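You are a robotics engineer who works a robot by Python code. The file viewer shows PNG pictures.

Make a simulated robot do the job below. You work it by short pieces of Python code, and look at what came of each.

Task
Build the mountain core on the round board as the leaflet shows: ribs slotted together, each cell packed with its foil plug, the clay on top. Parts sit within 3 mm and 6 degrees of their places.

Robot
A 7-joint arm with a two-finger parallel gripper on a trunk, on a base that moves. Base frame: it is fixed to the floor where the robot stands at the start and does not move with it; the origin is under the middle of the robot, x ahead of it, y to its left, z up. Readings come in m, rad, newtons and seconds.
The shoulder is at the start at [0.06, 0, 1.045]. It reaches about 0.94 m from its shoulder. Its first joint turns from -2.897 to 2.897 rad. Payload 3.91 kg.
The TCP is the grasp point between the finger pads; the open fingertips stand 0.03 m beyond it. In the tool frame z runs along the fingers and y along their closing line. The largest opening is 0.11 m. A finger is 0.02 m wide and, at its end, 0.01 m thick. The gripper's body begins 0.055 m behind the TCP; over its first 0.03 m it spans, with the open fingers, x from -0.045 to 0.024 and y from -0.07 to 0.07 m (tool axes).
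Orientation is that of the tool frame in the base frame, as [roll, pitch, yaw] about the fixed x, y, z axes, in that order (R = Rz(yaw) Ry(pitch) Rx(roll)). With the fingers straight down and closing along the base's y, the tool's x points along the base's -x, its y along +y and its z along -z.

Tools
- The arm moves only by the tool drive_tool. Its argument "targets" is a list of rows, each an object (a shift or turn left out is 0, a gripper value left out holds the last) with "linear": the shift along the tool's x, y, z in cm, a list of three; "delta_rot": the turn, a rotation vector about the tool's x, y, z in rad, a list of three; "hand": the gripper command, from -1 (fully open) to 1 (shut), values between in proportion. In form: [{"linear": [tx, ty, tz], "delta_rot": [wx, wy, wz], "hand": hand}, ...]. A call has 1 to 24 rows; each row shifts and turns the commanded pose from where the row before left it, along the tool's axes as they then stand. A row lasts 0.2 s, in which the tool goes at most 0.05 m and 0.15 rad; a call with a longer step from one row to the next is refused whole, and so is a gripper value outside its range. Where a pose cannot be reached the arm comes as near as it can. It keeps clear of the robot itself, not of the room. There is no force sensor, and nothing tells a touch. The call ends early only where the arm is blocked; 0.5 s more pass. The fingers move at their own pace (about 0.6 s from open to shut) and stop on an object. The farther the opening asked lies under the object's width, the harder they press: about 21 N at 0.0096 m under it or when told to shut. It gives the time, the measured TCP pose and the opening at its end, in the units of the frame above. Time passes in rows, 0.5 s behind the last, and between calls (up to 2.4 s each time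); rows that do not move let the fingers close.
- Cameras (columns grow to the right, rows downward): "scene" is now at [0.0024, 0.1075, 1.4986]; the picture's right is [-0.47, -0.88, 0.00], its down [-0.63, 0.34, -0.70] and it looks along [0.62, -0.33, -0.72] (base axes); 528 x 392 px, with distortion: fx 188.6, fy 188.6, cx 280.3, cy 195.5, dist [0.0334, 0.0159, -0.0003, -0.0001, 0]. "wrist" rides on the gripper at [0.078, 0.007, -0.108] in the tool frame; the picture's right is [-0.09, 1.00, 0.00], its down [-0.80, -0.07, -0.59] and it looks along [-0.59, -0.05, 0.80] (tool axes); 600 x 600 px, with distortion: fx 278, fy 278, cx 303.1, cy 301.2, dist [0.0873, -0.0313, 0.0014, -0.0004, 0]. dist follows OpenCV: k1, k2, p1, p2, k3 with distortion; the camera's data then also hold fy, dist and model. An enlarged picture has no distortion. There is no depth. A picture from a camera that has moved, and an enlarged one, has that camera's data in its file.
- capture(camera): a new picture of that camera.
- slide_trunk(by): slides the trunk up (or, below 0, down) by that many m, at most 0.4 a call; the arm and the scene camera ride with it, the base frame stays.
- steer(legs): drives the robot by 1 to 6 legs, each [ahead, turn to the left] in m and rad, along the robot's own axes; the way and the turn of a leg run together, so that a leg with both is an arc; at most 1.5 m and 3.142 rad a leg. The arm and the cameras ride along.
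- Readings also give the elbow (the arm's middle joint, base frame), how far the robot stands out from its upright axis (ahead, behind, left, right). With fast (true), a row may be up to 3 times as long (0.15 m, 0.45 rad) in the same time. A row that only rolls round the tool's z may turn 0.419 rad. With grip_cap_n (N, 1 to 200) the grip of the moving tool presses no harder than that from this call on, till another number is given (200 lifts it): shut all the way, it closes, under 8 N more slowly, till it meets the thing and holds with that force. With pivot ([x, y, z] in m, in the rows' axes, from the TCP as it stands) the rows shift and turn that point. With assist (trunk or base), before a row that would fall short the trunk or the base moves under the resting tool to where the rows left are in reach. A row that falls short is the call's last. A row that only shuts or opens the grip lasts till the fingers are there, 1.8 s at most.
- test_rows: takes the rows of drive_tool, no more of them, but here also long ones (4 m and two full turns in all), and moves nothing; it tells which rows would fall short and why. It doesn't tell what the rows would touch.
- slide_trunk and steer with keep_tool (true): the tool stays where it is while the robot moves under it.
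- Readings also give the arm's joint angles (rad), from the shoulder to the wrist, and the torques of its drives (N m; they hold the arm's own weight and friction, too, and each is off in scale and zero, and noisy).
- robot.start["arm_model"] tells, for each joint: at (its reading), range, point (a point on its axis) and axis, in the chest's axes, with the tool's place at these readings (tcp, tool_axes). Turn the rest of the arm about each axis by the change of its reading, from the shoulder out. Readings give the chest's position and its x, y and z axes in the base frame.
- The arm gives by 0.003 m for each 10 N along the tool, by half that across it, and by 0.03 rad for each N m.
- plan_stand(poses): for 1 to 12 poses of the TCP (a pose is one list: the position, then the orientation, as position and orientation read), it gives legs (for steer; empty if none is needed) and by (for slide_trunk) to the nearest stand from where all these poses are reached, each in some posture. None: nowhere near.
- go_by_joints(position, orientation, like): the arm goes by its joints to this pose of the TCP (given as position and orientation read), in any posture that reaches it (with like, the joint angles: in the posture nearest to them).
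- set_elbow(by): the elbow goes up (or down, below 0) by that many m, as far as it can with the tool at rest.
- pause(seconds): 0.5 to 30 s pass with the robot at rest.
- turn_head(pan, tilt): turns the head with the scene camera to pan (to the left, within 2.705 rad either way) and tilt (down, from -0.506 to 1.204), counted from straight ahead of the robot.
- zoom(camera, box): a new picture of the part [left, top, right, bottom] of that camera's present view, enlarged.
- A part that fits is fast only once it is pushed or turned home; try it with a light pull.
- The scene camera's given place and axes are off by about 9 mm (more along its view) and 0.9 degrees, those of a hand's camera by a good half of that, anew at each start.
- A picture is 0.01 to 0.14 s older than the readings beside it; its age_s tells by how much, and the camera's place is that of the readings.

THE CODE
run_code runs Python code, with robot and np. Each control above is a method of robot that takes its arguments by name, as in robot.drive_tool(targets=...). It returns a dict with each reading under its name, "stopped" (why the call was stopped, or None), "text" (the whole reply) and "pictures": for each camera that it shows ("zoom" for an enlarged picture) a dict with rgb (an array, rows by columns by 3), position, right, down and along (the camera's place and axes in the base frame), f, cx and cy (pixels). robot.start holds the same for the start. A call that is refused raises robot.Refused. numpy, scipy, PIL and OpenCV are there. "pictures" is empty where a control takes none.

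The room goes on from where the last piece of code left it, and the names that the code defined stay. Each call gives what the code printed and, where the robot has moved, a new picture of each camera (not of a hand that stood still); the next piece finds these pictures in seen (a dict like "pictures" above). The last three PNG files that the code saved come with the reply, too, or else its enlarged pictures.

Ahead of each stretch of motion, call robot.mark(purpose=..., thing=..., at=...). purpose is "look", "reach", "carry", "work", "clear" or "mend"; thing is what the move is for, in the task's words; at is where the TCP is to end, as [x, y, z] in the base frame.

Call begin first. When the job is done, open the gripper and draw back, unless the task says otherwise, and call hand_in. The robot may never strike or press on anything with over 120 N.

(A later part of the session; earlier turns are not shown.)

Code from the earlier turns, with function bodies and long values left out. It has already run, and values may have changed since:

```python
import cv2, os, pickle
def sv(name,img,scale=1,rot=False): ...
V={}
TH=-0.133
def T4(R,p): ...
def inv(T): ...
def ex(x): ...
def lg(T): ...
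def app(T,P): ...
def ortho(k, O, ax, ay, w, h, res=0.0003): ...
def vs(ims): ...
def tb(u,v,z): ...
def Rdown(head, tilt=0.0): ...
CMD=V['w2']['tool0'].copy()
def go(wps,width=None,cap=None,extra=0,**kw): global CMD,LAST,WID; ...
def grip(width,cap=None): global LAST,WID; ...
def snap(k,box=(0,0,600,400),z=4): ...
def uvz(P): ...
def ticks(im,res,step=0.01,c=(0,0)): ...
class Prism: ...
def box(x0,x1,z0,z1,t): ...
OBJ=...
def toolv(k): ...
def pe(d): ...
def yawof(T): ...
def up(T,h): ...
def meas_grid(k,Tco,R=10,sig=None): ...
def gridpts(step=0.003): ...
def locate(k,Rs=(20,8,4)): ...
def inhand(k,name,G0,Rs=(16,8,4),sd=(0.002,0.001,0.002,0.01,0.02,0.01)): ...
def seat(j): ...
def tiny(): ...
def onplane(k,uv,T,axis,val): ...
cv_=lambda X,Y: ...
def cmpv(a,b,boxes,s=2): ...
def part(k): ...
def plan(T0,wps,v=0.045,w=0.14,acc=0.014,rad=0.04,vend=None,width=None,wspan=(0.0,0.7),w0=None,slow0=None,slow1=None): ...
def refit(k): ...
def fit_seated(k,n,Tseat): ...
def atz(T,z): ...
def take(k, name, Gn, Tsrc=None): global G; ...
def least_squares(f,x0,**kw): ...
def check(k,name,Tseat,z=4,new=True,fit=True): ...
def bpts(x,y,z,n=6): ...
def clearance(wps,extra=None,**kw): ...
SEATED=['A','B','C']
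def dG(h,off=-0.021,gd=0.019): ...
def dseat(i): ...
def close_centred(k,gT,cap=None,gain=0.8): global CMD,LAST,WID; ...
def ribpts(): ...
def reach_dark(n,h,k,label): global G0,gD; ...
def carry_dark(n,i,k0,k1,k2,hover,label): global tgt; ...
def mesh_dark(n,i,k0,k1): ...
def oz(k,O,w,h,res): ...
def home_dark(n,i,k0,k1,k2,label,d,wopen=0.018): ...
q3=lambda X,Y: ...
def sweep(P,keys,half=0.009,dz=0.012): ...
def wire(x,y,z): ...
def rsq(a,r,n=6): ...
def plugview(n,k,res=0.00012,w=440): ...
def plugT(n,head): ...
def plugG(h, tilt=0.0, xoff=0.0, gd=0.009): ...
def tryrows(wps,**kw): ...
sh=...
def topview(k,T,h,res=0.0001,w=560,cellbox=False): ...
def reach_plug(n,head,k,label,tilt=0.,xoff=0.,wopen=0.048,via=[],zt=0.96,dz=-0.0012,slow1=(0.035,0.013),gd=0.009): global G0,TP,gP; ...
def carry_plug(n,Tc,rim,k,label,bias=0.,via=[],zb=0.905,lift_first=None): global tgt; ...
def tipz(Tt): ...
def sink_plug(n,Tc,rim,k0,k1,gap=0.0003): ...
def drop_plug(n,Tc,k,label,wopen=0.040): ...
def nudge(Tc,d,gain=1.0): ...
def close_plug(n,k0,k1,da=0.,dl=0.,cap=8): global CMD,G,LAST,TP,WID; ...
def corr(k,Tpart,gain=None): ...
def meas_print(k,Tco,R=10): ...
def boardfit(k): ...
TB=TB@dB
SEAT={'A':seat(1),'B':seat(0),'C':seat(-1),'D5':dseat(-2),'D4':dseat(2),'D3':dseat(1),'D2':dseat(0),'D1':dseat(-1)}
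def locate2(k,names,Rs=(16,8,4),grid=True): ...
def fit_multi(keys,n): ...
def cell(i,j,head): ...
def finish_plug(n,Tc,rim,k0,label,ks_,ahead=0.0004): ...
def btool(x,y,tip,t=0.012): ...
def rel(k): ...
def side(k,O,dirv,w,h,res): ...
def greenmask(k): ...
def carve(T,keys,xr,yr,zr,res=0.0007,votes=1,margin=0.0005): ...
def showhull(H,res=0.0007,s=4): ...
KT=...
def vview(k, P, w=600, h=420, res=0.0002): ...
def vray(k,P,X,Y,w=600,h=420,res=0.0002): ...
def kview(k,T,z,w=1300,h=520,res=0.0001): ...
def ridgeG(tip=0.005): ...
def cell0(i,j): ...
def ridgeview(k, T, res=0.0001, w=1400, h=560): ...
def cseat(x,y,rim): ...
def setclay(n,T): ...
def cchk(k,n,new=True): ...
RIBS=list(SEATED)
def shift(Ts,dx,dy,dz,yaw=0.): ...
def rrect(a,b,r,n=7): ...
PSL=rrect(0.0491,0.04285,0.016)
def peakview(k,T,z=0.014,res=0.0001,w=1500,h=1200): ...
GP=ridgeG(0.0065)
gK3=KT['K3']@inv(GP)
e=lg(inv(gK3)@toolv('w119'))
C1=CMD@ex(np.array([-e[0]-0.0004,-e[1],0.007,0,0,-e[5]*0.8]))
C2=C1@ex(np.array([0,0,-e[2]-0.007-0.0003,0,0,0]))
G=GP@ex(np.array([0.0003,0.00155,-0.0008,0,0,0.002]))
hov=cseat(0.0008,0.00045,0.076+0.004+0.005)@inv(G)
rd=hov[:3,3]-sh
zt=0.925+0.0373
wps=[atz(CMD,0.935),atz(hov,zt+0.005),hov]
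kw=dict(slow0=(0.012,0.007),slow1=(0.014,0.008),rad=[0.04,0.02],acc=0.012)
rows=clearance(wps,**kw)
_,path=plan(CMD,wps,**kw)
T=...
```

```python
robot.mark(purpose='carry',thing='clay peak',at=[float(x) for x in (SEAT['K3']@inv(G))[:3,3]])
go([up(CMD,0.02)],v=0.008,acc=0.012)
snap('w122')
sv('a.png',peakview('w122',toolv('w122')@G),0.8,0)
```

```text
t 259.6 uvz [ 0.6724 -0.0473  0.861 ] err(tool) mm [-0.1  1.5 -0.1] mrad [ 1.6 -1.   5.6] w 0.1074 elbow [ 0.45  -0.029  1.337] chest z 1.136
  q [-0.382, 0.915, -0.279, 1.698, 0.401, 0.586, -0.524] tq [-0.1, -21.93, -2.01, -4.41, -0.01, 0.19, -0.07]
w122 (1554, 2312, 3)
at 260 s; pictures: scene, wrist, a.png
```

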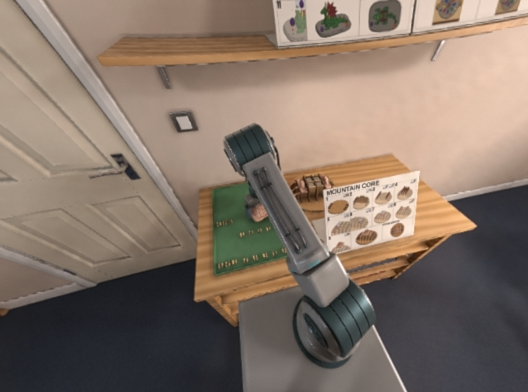

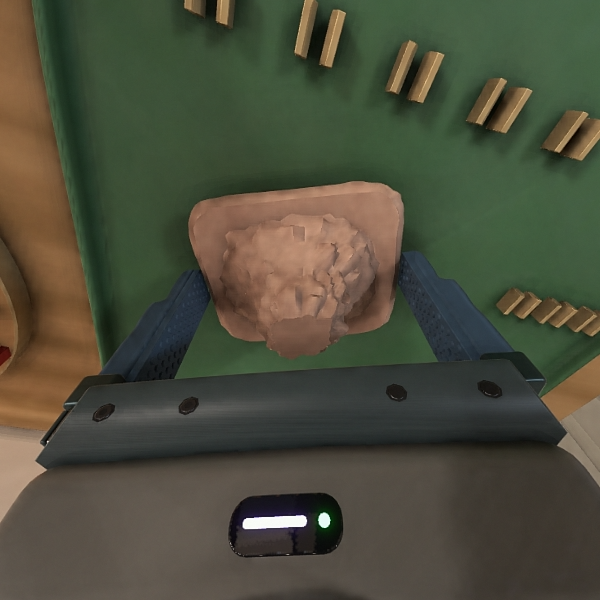

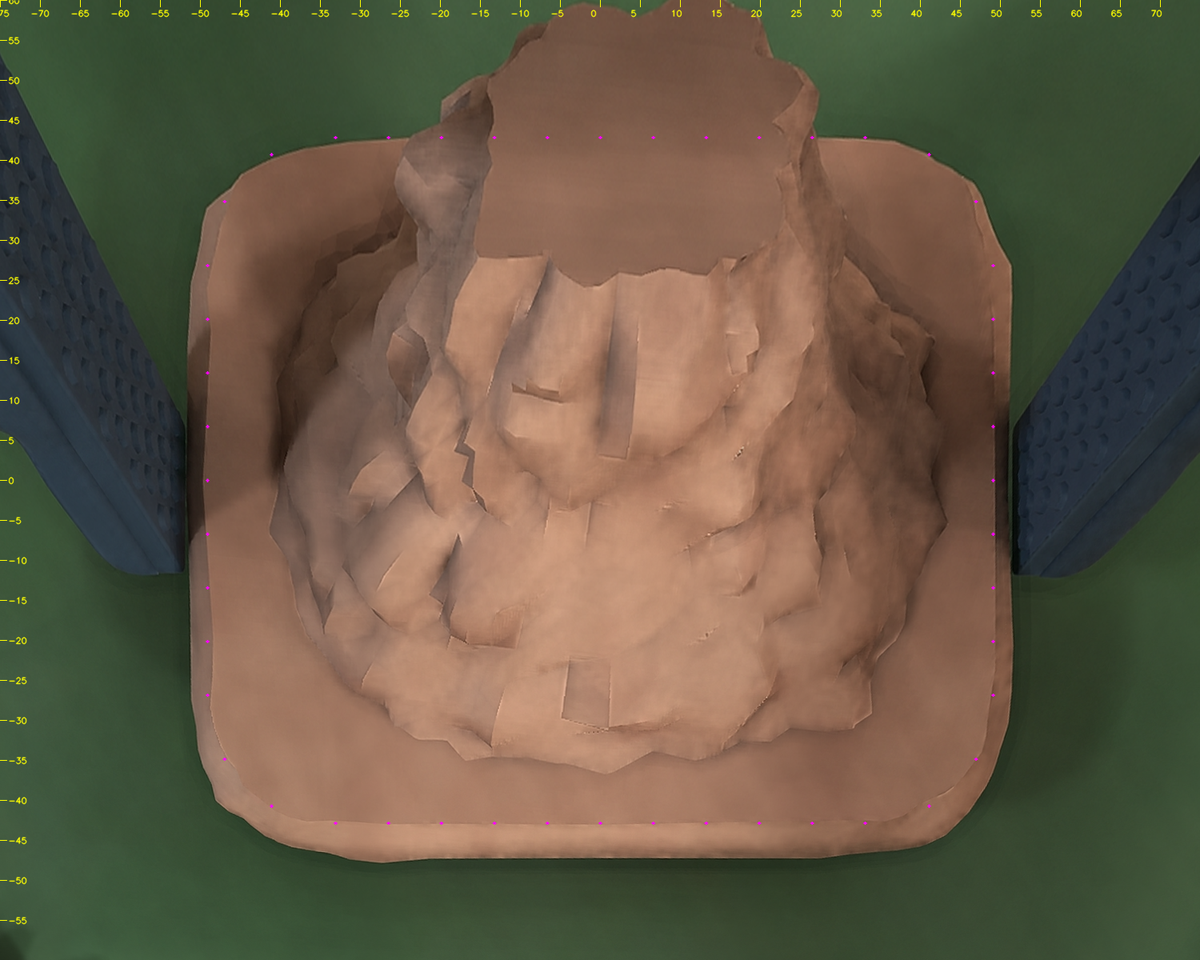

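```python
wps=[atz(CMD,0.935),atz(hov,zt+0.005),hov]
kw=dict(slow1=(0.014,0.008),rad=[0.036,0.02],acc=0.012)
rows=clearance(wps,**kw)
go(wps,**kw)
d=cchk('w123','K3')
sv('a.png',peakview('w123',part('w123'),w=1600,h=1500),0.8,0)
sv('b.png',cv2.resize(V['w123']['rgb'],None,fx=0.7,fy=0.7,interpolation=cv2.INTER_AREA),1,1)
sv('c.png',ridgeview('w123',SEAT['K2'],h=700),1,0)
```

```text
rows 22 leaflet clearance 0.105 shelf 0.174
t 264.4 uvz [ 0.75   -0.3622  0.9333] err(tool) mm [-1.5 -1.3  0.2] mrad [ 3.6  1.  -3.5] w 0.1074 elbow [ 0.502 -0.151  1.273] chest z 1.1365
  q [-0.044, 1.136, -0.773, 1.189, 0.785, 1.112, 0.867] tq [-0.44, -25.97, -5.94, -4.62, 0.13, -0.04, -0.05]
w123 (1554, 2312, 3)
w123 [0.6, 1.0, 0.7, 0.5, 1.3, 0.1] vs reading mm [ 1.86 -0.47  0.67] mrad [-0.2  0.2  1.6]
part vs seat mm [-1.23  0.52  8.58] mrad [1.2 3.9 1.6]
at 264 s; pictures: scene, wrist, a.png, b.png, c.png
```

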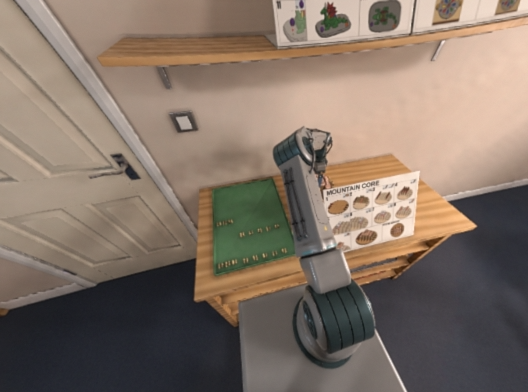

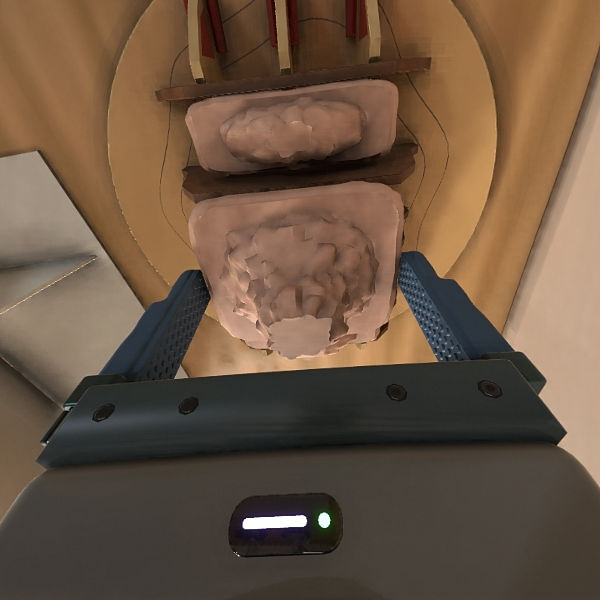

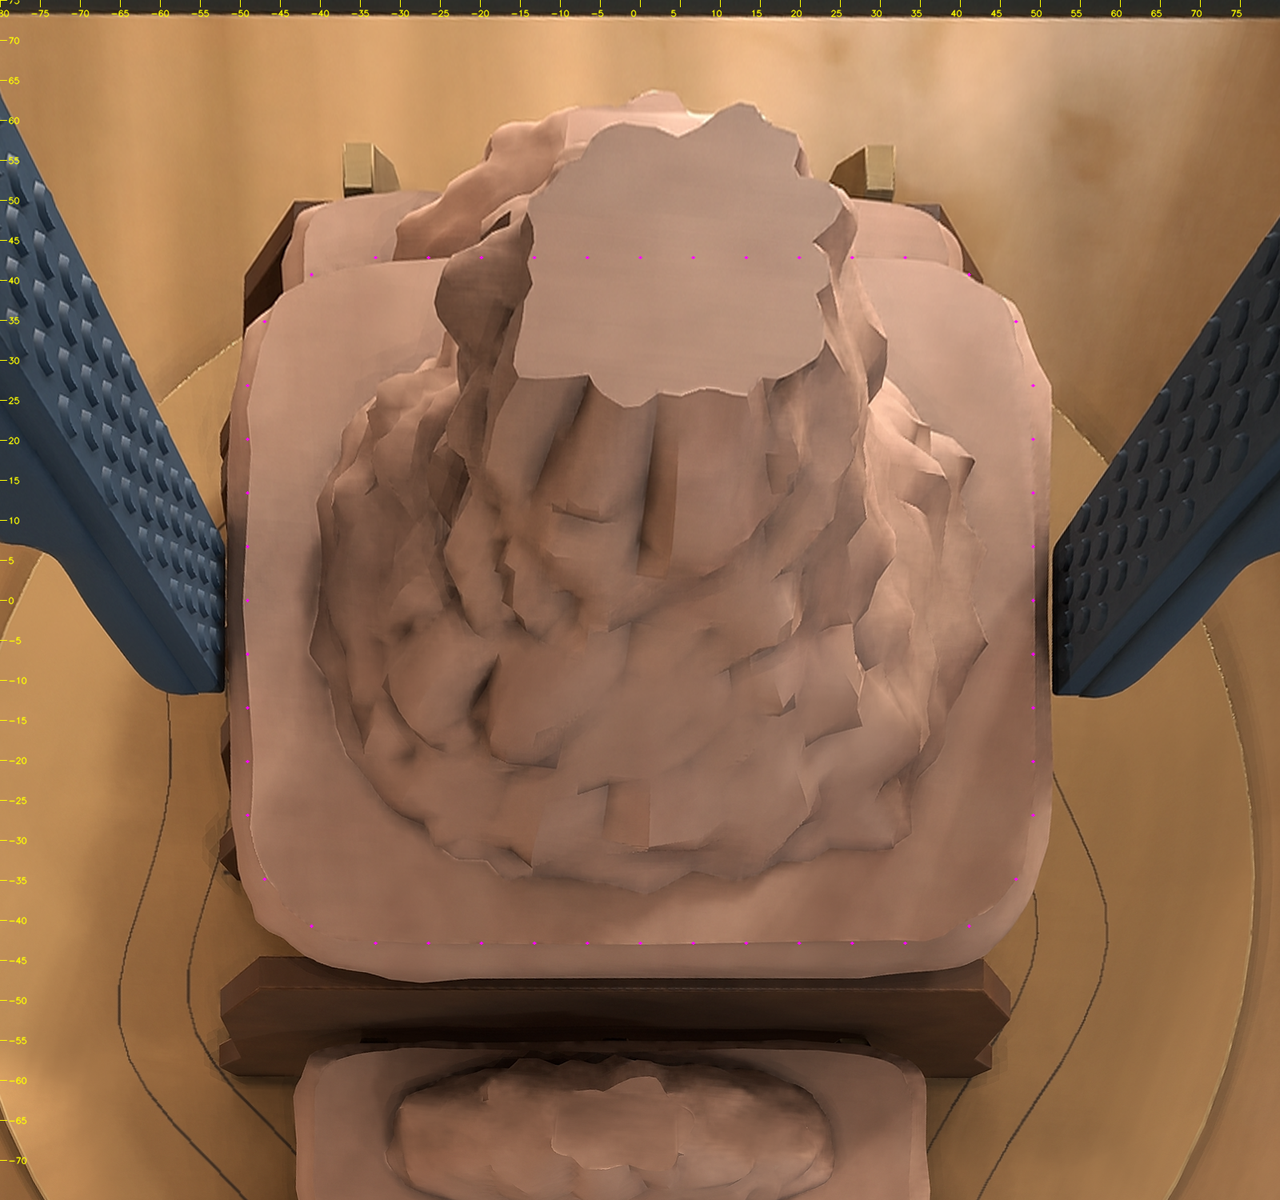

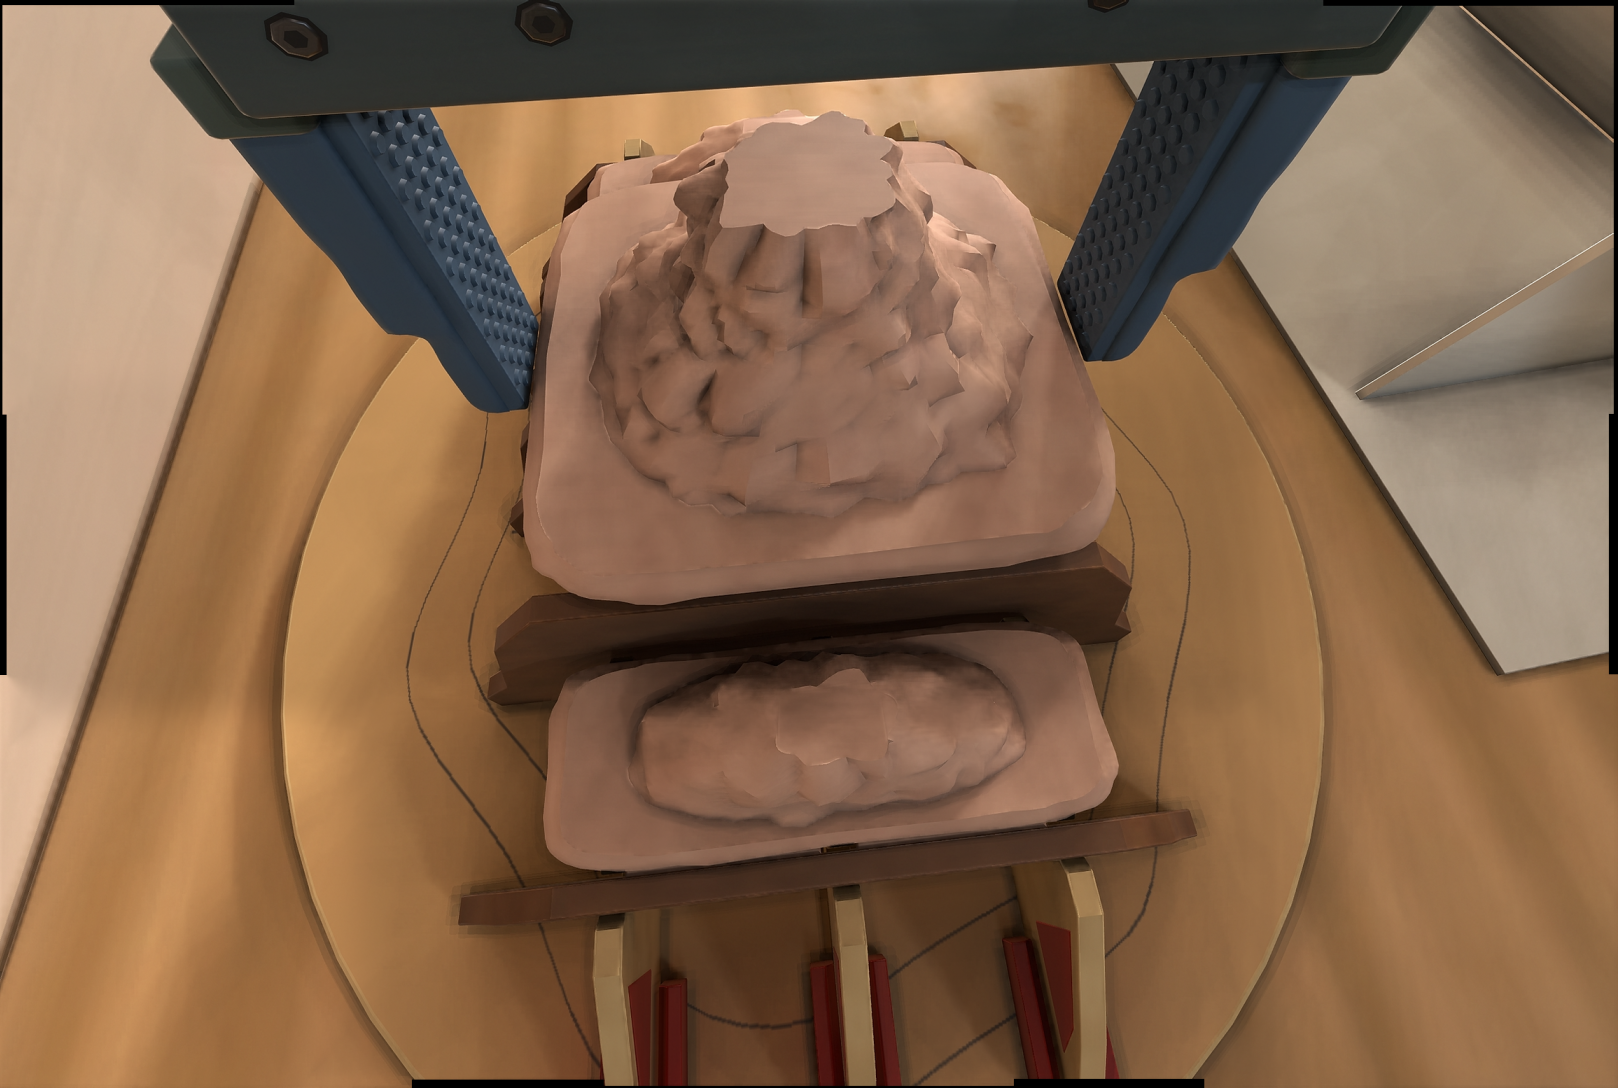

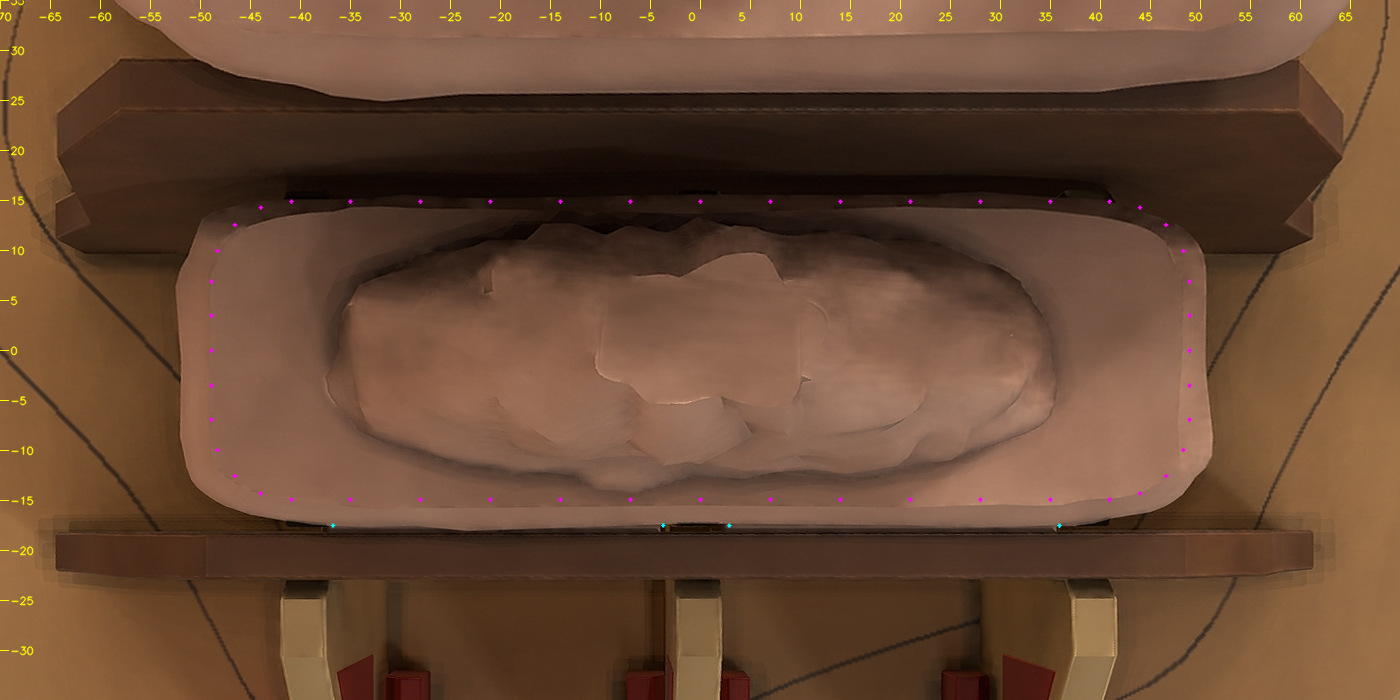

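```python
C1=shift(SEAT['K3'],0.0011,-0.0004,-0.002,0.0);C2=shift(SEAT['K3'],0.0012,-0.0004,-0.0043,0.0)
go([C1,C2],v=0.003,acc=0.01)
d=cchk('w124','K3')
sv('a.png',peakview('w124',part('w124'),w=1600,h=1500),0.7,0)
```

```text
t 265.2 uvz [ 0.7513 -0.3615  0.9292] err(tool) mm [-0.2 -1.2  0. ] mrad [2.6 1.  4.5] w 0.1074 elbow [ 0.501 -0.153  1.27 ] chest z 1.1365
  q [-0.038, 1.145, -0.77, 1.18, 0.787, 1.11, 0.876] tq [-0.12, -26.24, -5.79, -4.34, 0.08, -0.07, -0.04]
w124 (1554, 2312, 3)
w124 [0.7, 0.5, 0.6, 0.6, 1.6, 0.1] vs reading mm [ 0.91 -1.    0.07] mrad [ 0.6 -0.2  2.9]
part vs seat mm [-0.09 -0.61  5.06] mrad [ 1.   3.8 -7.3]
at 265 s; pictures: scene, wrist, a.png
```

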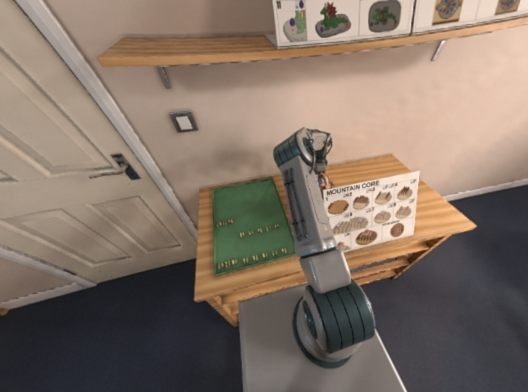

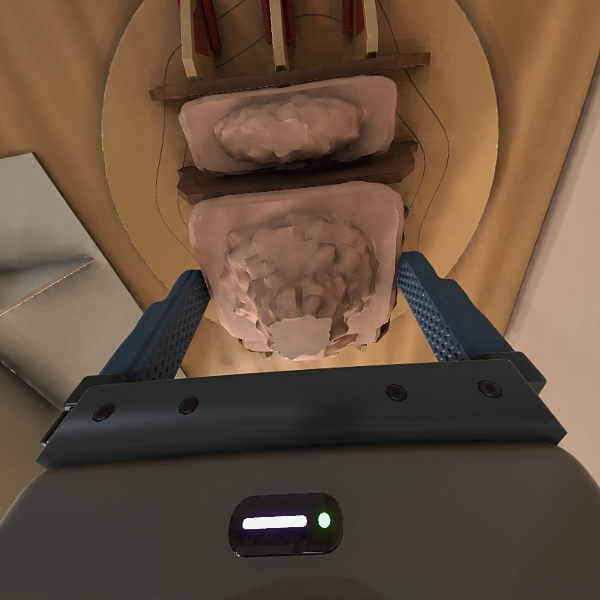

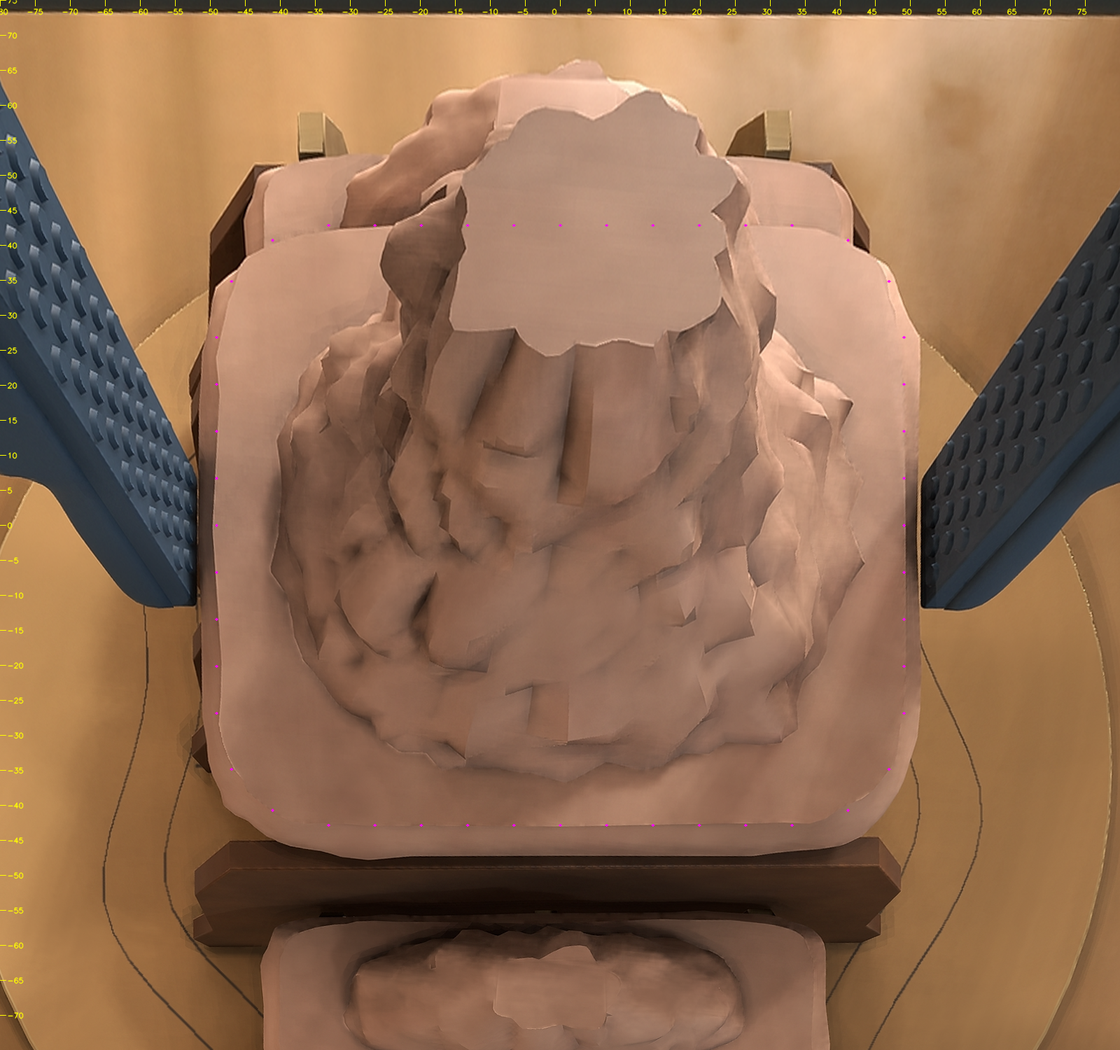

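```python
go([shift(SEAT['K3'],0.0002,0.0004,-0.0068,0.004)],v=0.0025,acc=0.01)
d=cchk('w125','K3')
sv('a.png',peakview('w125',part('w125'),w=1600,h=1500),0.7,0)
```

```text
t 266.2 uvz [ 0.7517 -0.3615  0.9239] err(tool) mm [-0.6 -1.  -1.5] mrad [2.6 1.  0.5] w 0.1074 elbow [ 0.499 -0.157  1.266] chest z 1.1342
  q [-0.035, 1.157, -0.763, 1.171, 0.789, 1.103, 0.871] tq [-0.61, -24.79, -5.46, -4.07, 0.02, -0.11, -0.08]
w125 (1554, 2312, 3)
w125 [1.8, 1.5, 1.4, 0.7, 1.6, 1.5, 0.2] vs reading mm [ 0.84 -0.75  0.53] mrad [-2.4  0.2  0.5]
part vs seat mm [ 0.99 -0.44 -1.05] mrad [1.2 0.4 2.7]
at 266 s; pictures: scene, wrist, a.png
```

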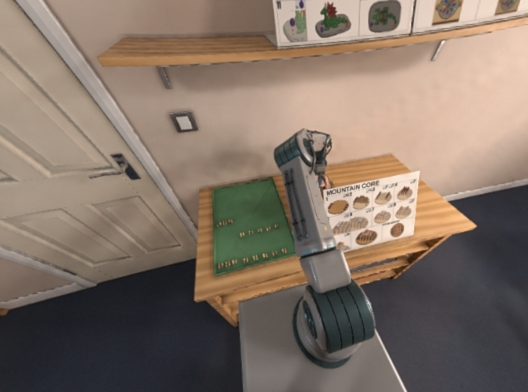

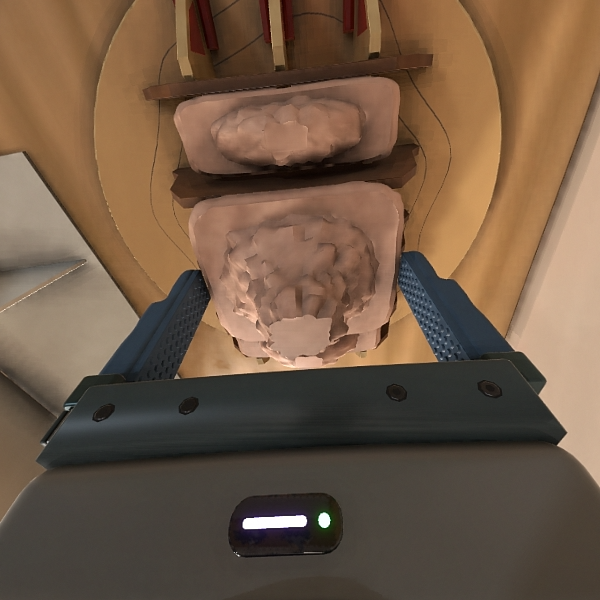

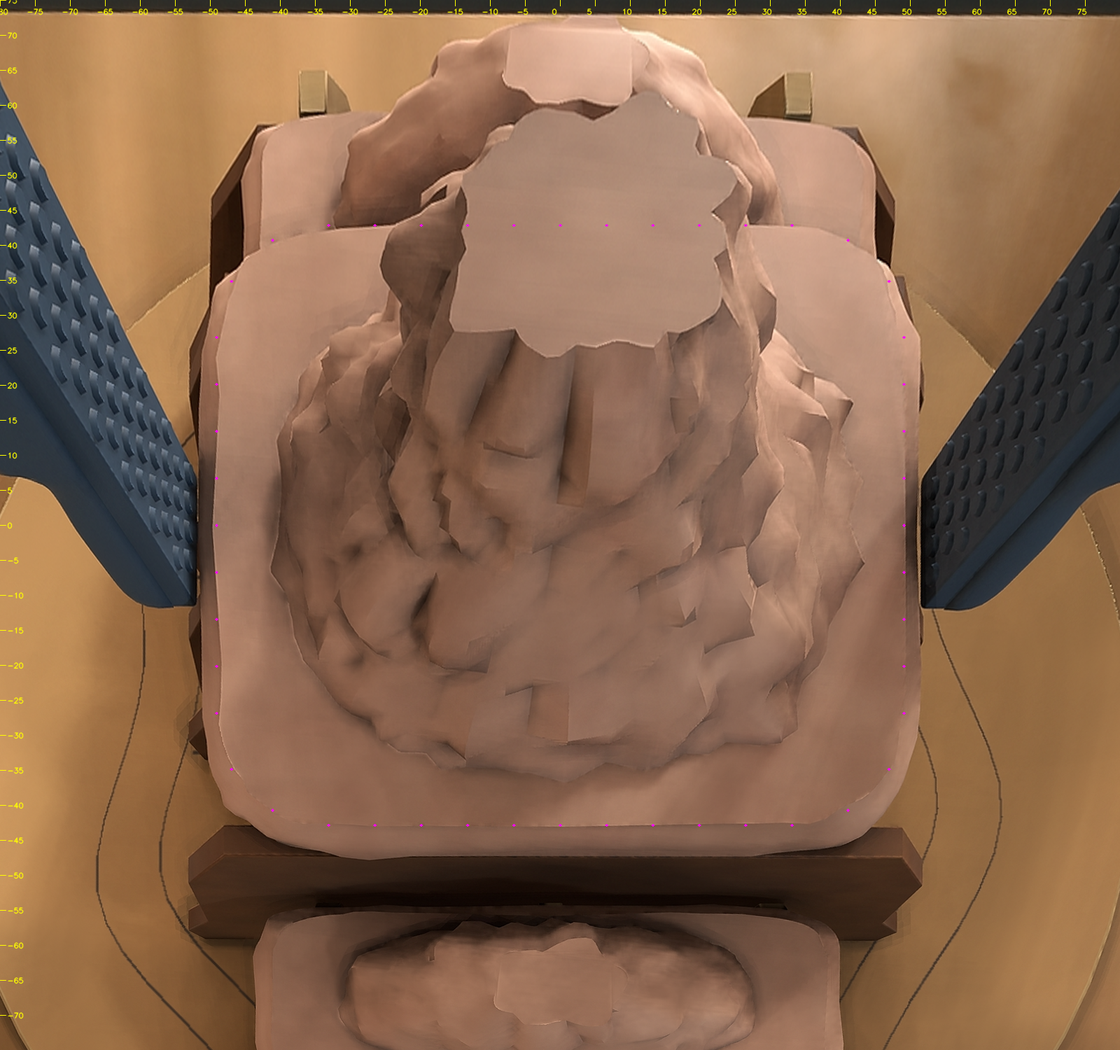

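```python
d=cchk('w126','K3')
def bview(k,z,x,y,w,h,res=0.0001): return ticks(ortho(k,app(TB,[x,y,z]),-TB[:3,1],TB[:3,0],w,h,res),res,0.005)
sv('a.png',vs([bview(k,0.046,-0.088,0,1400,300) for k in ('w124','w125','w126')]),1,0)
sv('b.png',vs([bview(k,0.076,-0.045,0,1400,250) for k in ('w124','w125','w126')]),1,0)
```

```text
w126 (1554, 2312, 3)
w126 [1.8, 1.5, 1.4, 0.7, 1.6, 1.5, 0.1] vs reading mm [ 0.85 -0.73  0.53] mrad [-2.3  0.2  0.5]
part vs seat mm [ 1.   -0.44 -1.05] mrad [1.1 0.5 2.7]
at 266 s; pictures: a.png, b.png
```

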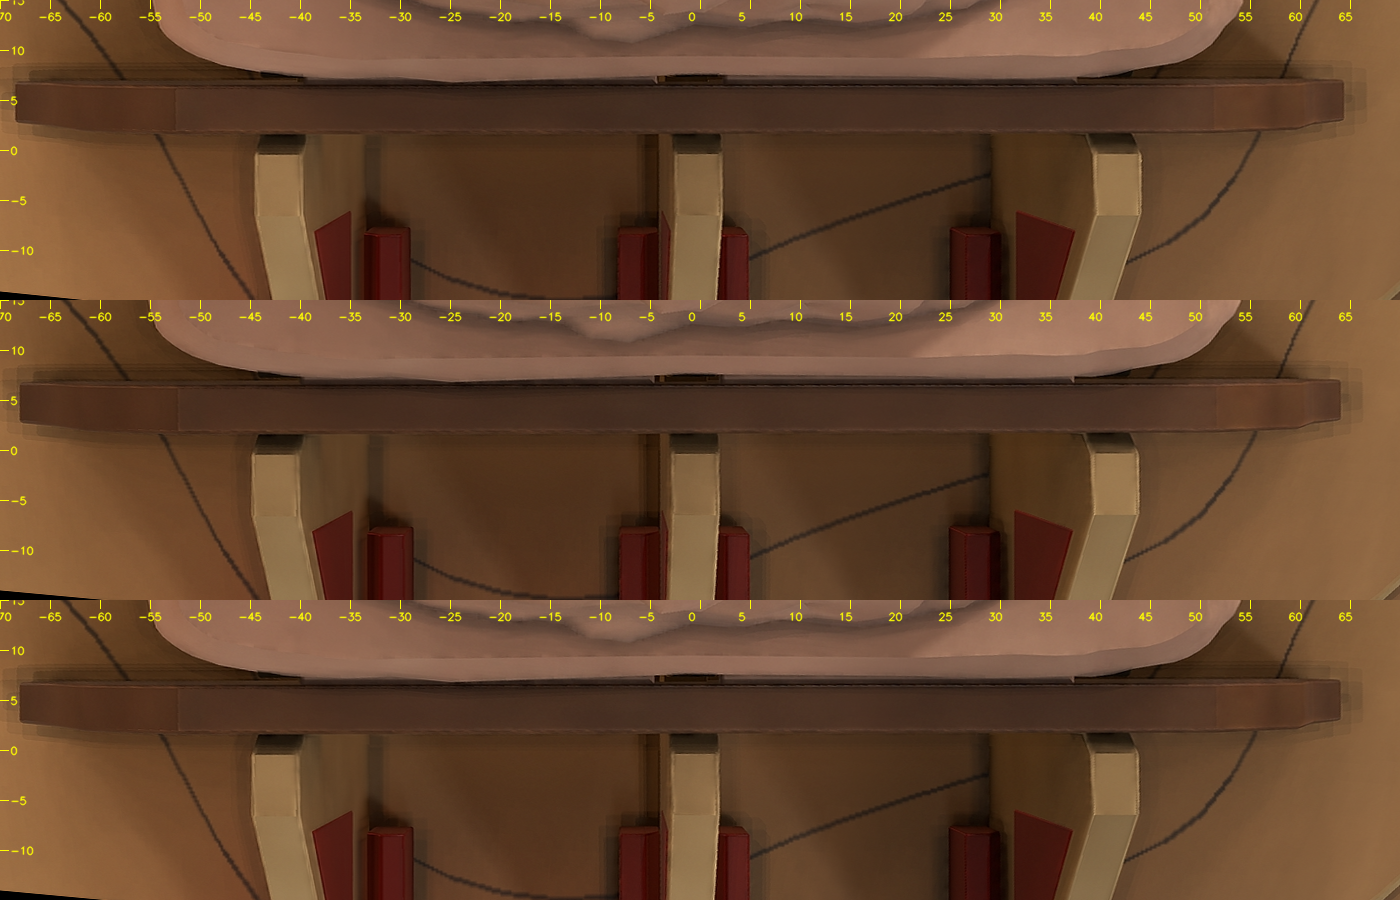

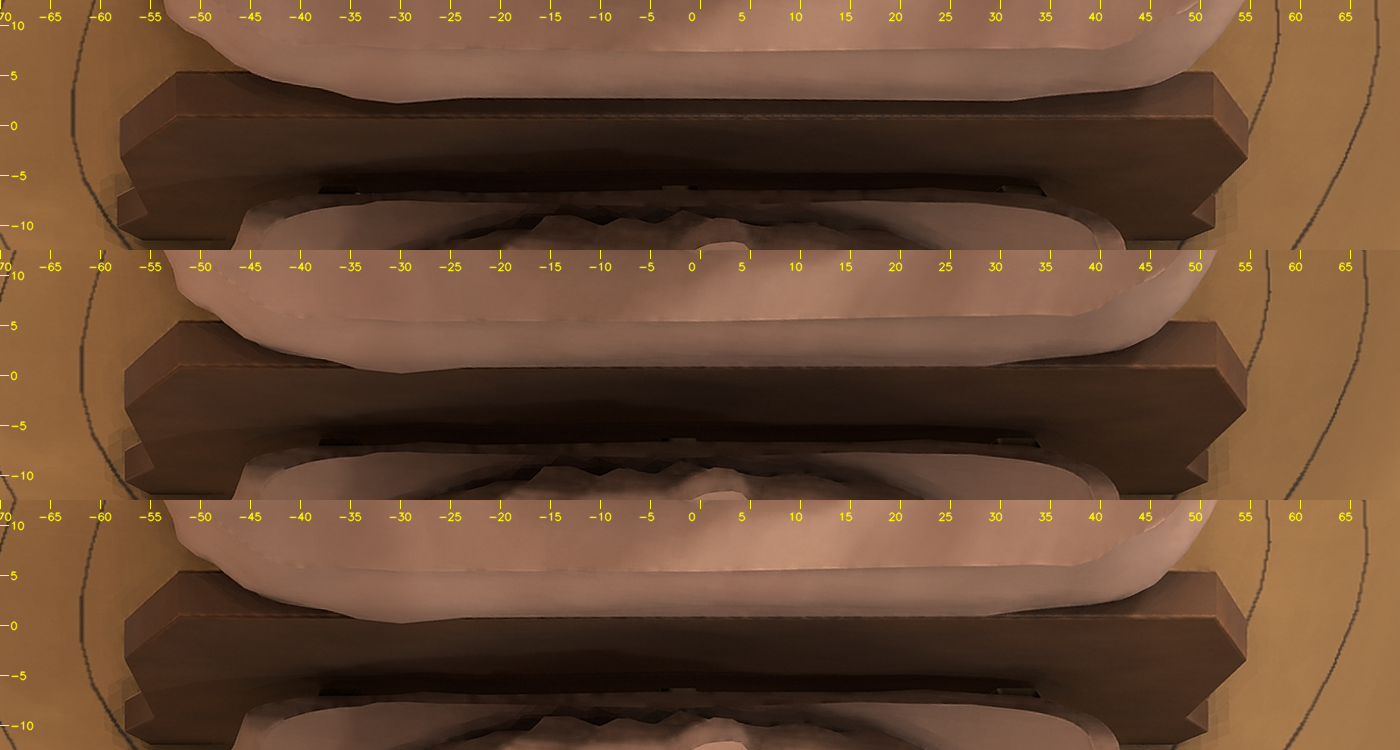

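```python
fin=T4(Rdown(TH+np.radians(-94.6),0.15),tb(0.735,-0.20,1.05))
robot.mark(purpose='clear',thing='clay peak',at=[float(x) for x in fin[:3,3]])
grip(0.11)
d=cchk('w127','K3')
sv('a.png',peakview('w127',SEAT['K3']@ex(np.array([0,0,-0.0012,0,0,0])),w=1600,h=1500),0.8,0)
wps=[atz(CMD,1.02),fin]
kw=dict(slow0=(0.012,0.005),rad=[0.04])
rows=clearance(wps,**kw);print(robot.test_rows(targets=rows[:24])['text'][:600])
_,path=plan(CMD,wps,**kw)
for T in path: print(np.round(uvz(T[:3,3]),3))
```

```text
t 266.6 uvz [ 0.7513 -0.3624  0.9224] err(tool) mm [-1.5 -1.3  0. ] mrad [0.6 1.  0.5] w 0.1099 elbow [ 0.503 -0.153  1.264] chest z 1.1341
  q [-0.035, 1.157, -0.763, 1.173, 0.789, 1.101, 0.869] tq [-0.25, -23.42, -5.49, -4.29, 0.04, 0.12, 0.0]
w127 (1554, 2312, 3)
w127 [0.8, 0.6, 0.7, 0.6, 1.6, 1.2, 0.1] vs reading mm [ 1.73 -0.11  0.26] mrad [ 0.5 -0.1  1. ]
part vs seat mm [ 1.27 -0.48 -2.34] mrad [1.2 2.  2.1]
rows 11 leaflet clearance 0.128 shelf 0.085
every row is in reach
[ 0.753 -0.361  0.927]
[ 0.753 -0.361  0.932]
[ 0.753 -0.361  0.938]
[ 0.753 -0.361  0.956]
[ 0.753 -0.361  0.988]
[ 0.751 -0.345  1.018]
[ 0.747 -0.306  1.03 ]
[ 0.742 -0.263  1.038]
[ 0.738 -0.228  1.045]
[ 0.736 -0.207  1.049]
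[ 0.735 -0.2    1.05 ]
at 267 s; pictures: scene, wrist, a.png
```

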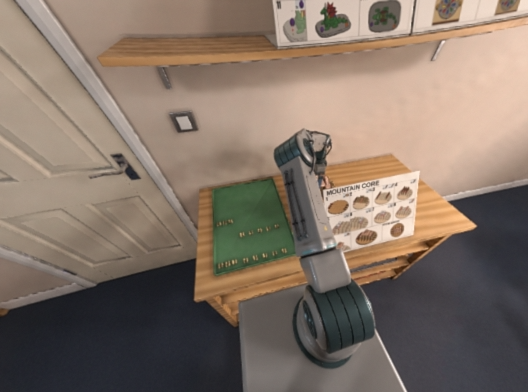

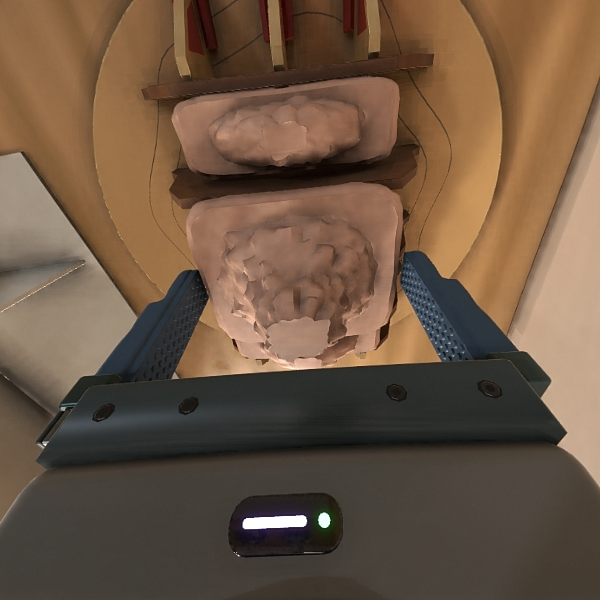

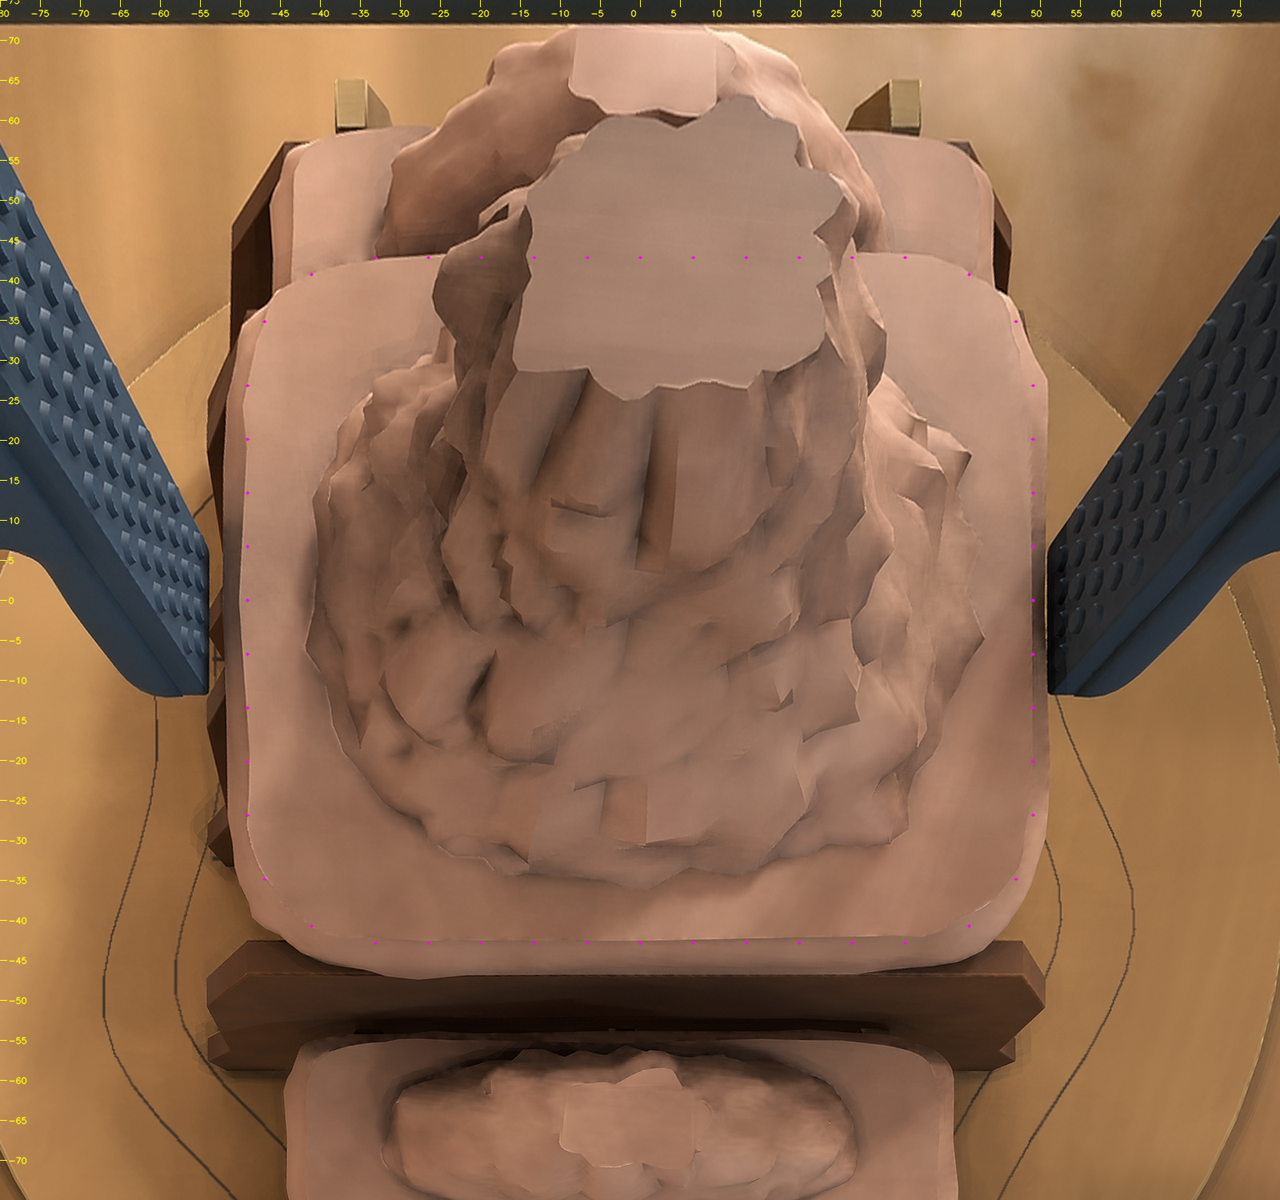

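```python
setclay('K3',SEAT['K3']@ex(np.array([0.0005,-0.0004,-0.0012,0,0,0.003])))
SEATED.extend(['K3s','K3c'])
fin=T4(Rdown(TH+np.radians(-94.6),0.15),tb(0.715,-0.185,1.04))
C1=shift(SEAT['K3'],-0.0011,0,0.003)
wps=[C1,atz(C1,1.02),fin]
kw=dict(slow0=(0.012,0.004),rad=[0.001,0.04])
rows=clearance(wps,**kw);print(robot.test_rows(targets=rows[:24])['text'][:300])
robot.mark(purpose='clear',thing='clay peak',at=[float(x) for x in fin[:3,3]])
go(wps,**kw)
snap('w128',box=(130,80,470,380),z=6)
locate2('w128',RIBS)
im=V['w128']['rgb'];s=min(1,1700/im.shape[1])
sv('a.png',cv2.resize(im,None,fx=s,fy=s,interpolation=cv2.INTER_AREA),1,1)
```

```text
rows 12 leaflet clearance 0.114 shelf 0.098
every row is in reach
t 269.4 uvz [ 0.7149 -0.185   1.0423] err(tool) mm [-0.4 -0.1 -2.3] mrad [ 2.8 -3.   1.5] w 0.1099 elbow [ 0.425 -0.     1.362] chest z 1.1343
  q [-0.562, 0.885, -0.962, 1.508, 0.611, 1.093, 1.157] tq [-0.51, -20.13, -6.15, -4.32, -0.12, -0.09, -0.06]
w128 (1760, 2001, 3)
w128 [0.5, 0.8, 0.8, 0.7, 0.7, 1.1, 0.8, 1.3, 0.1] vs reading mm [1.12 0.22 0.7 ] mrad [ 1.  -0.2  1.2]
at 269 s; pictures: scene, wrist, a.png
```

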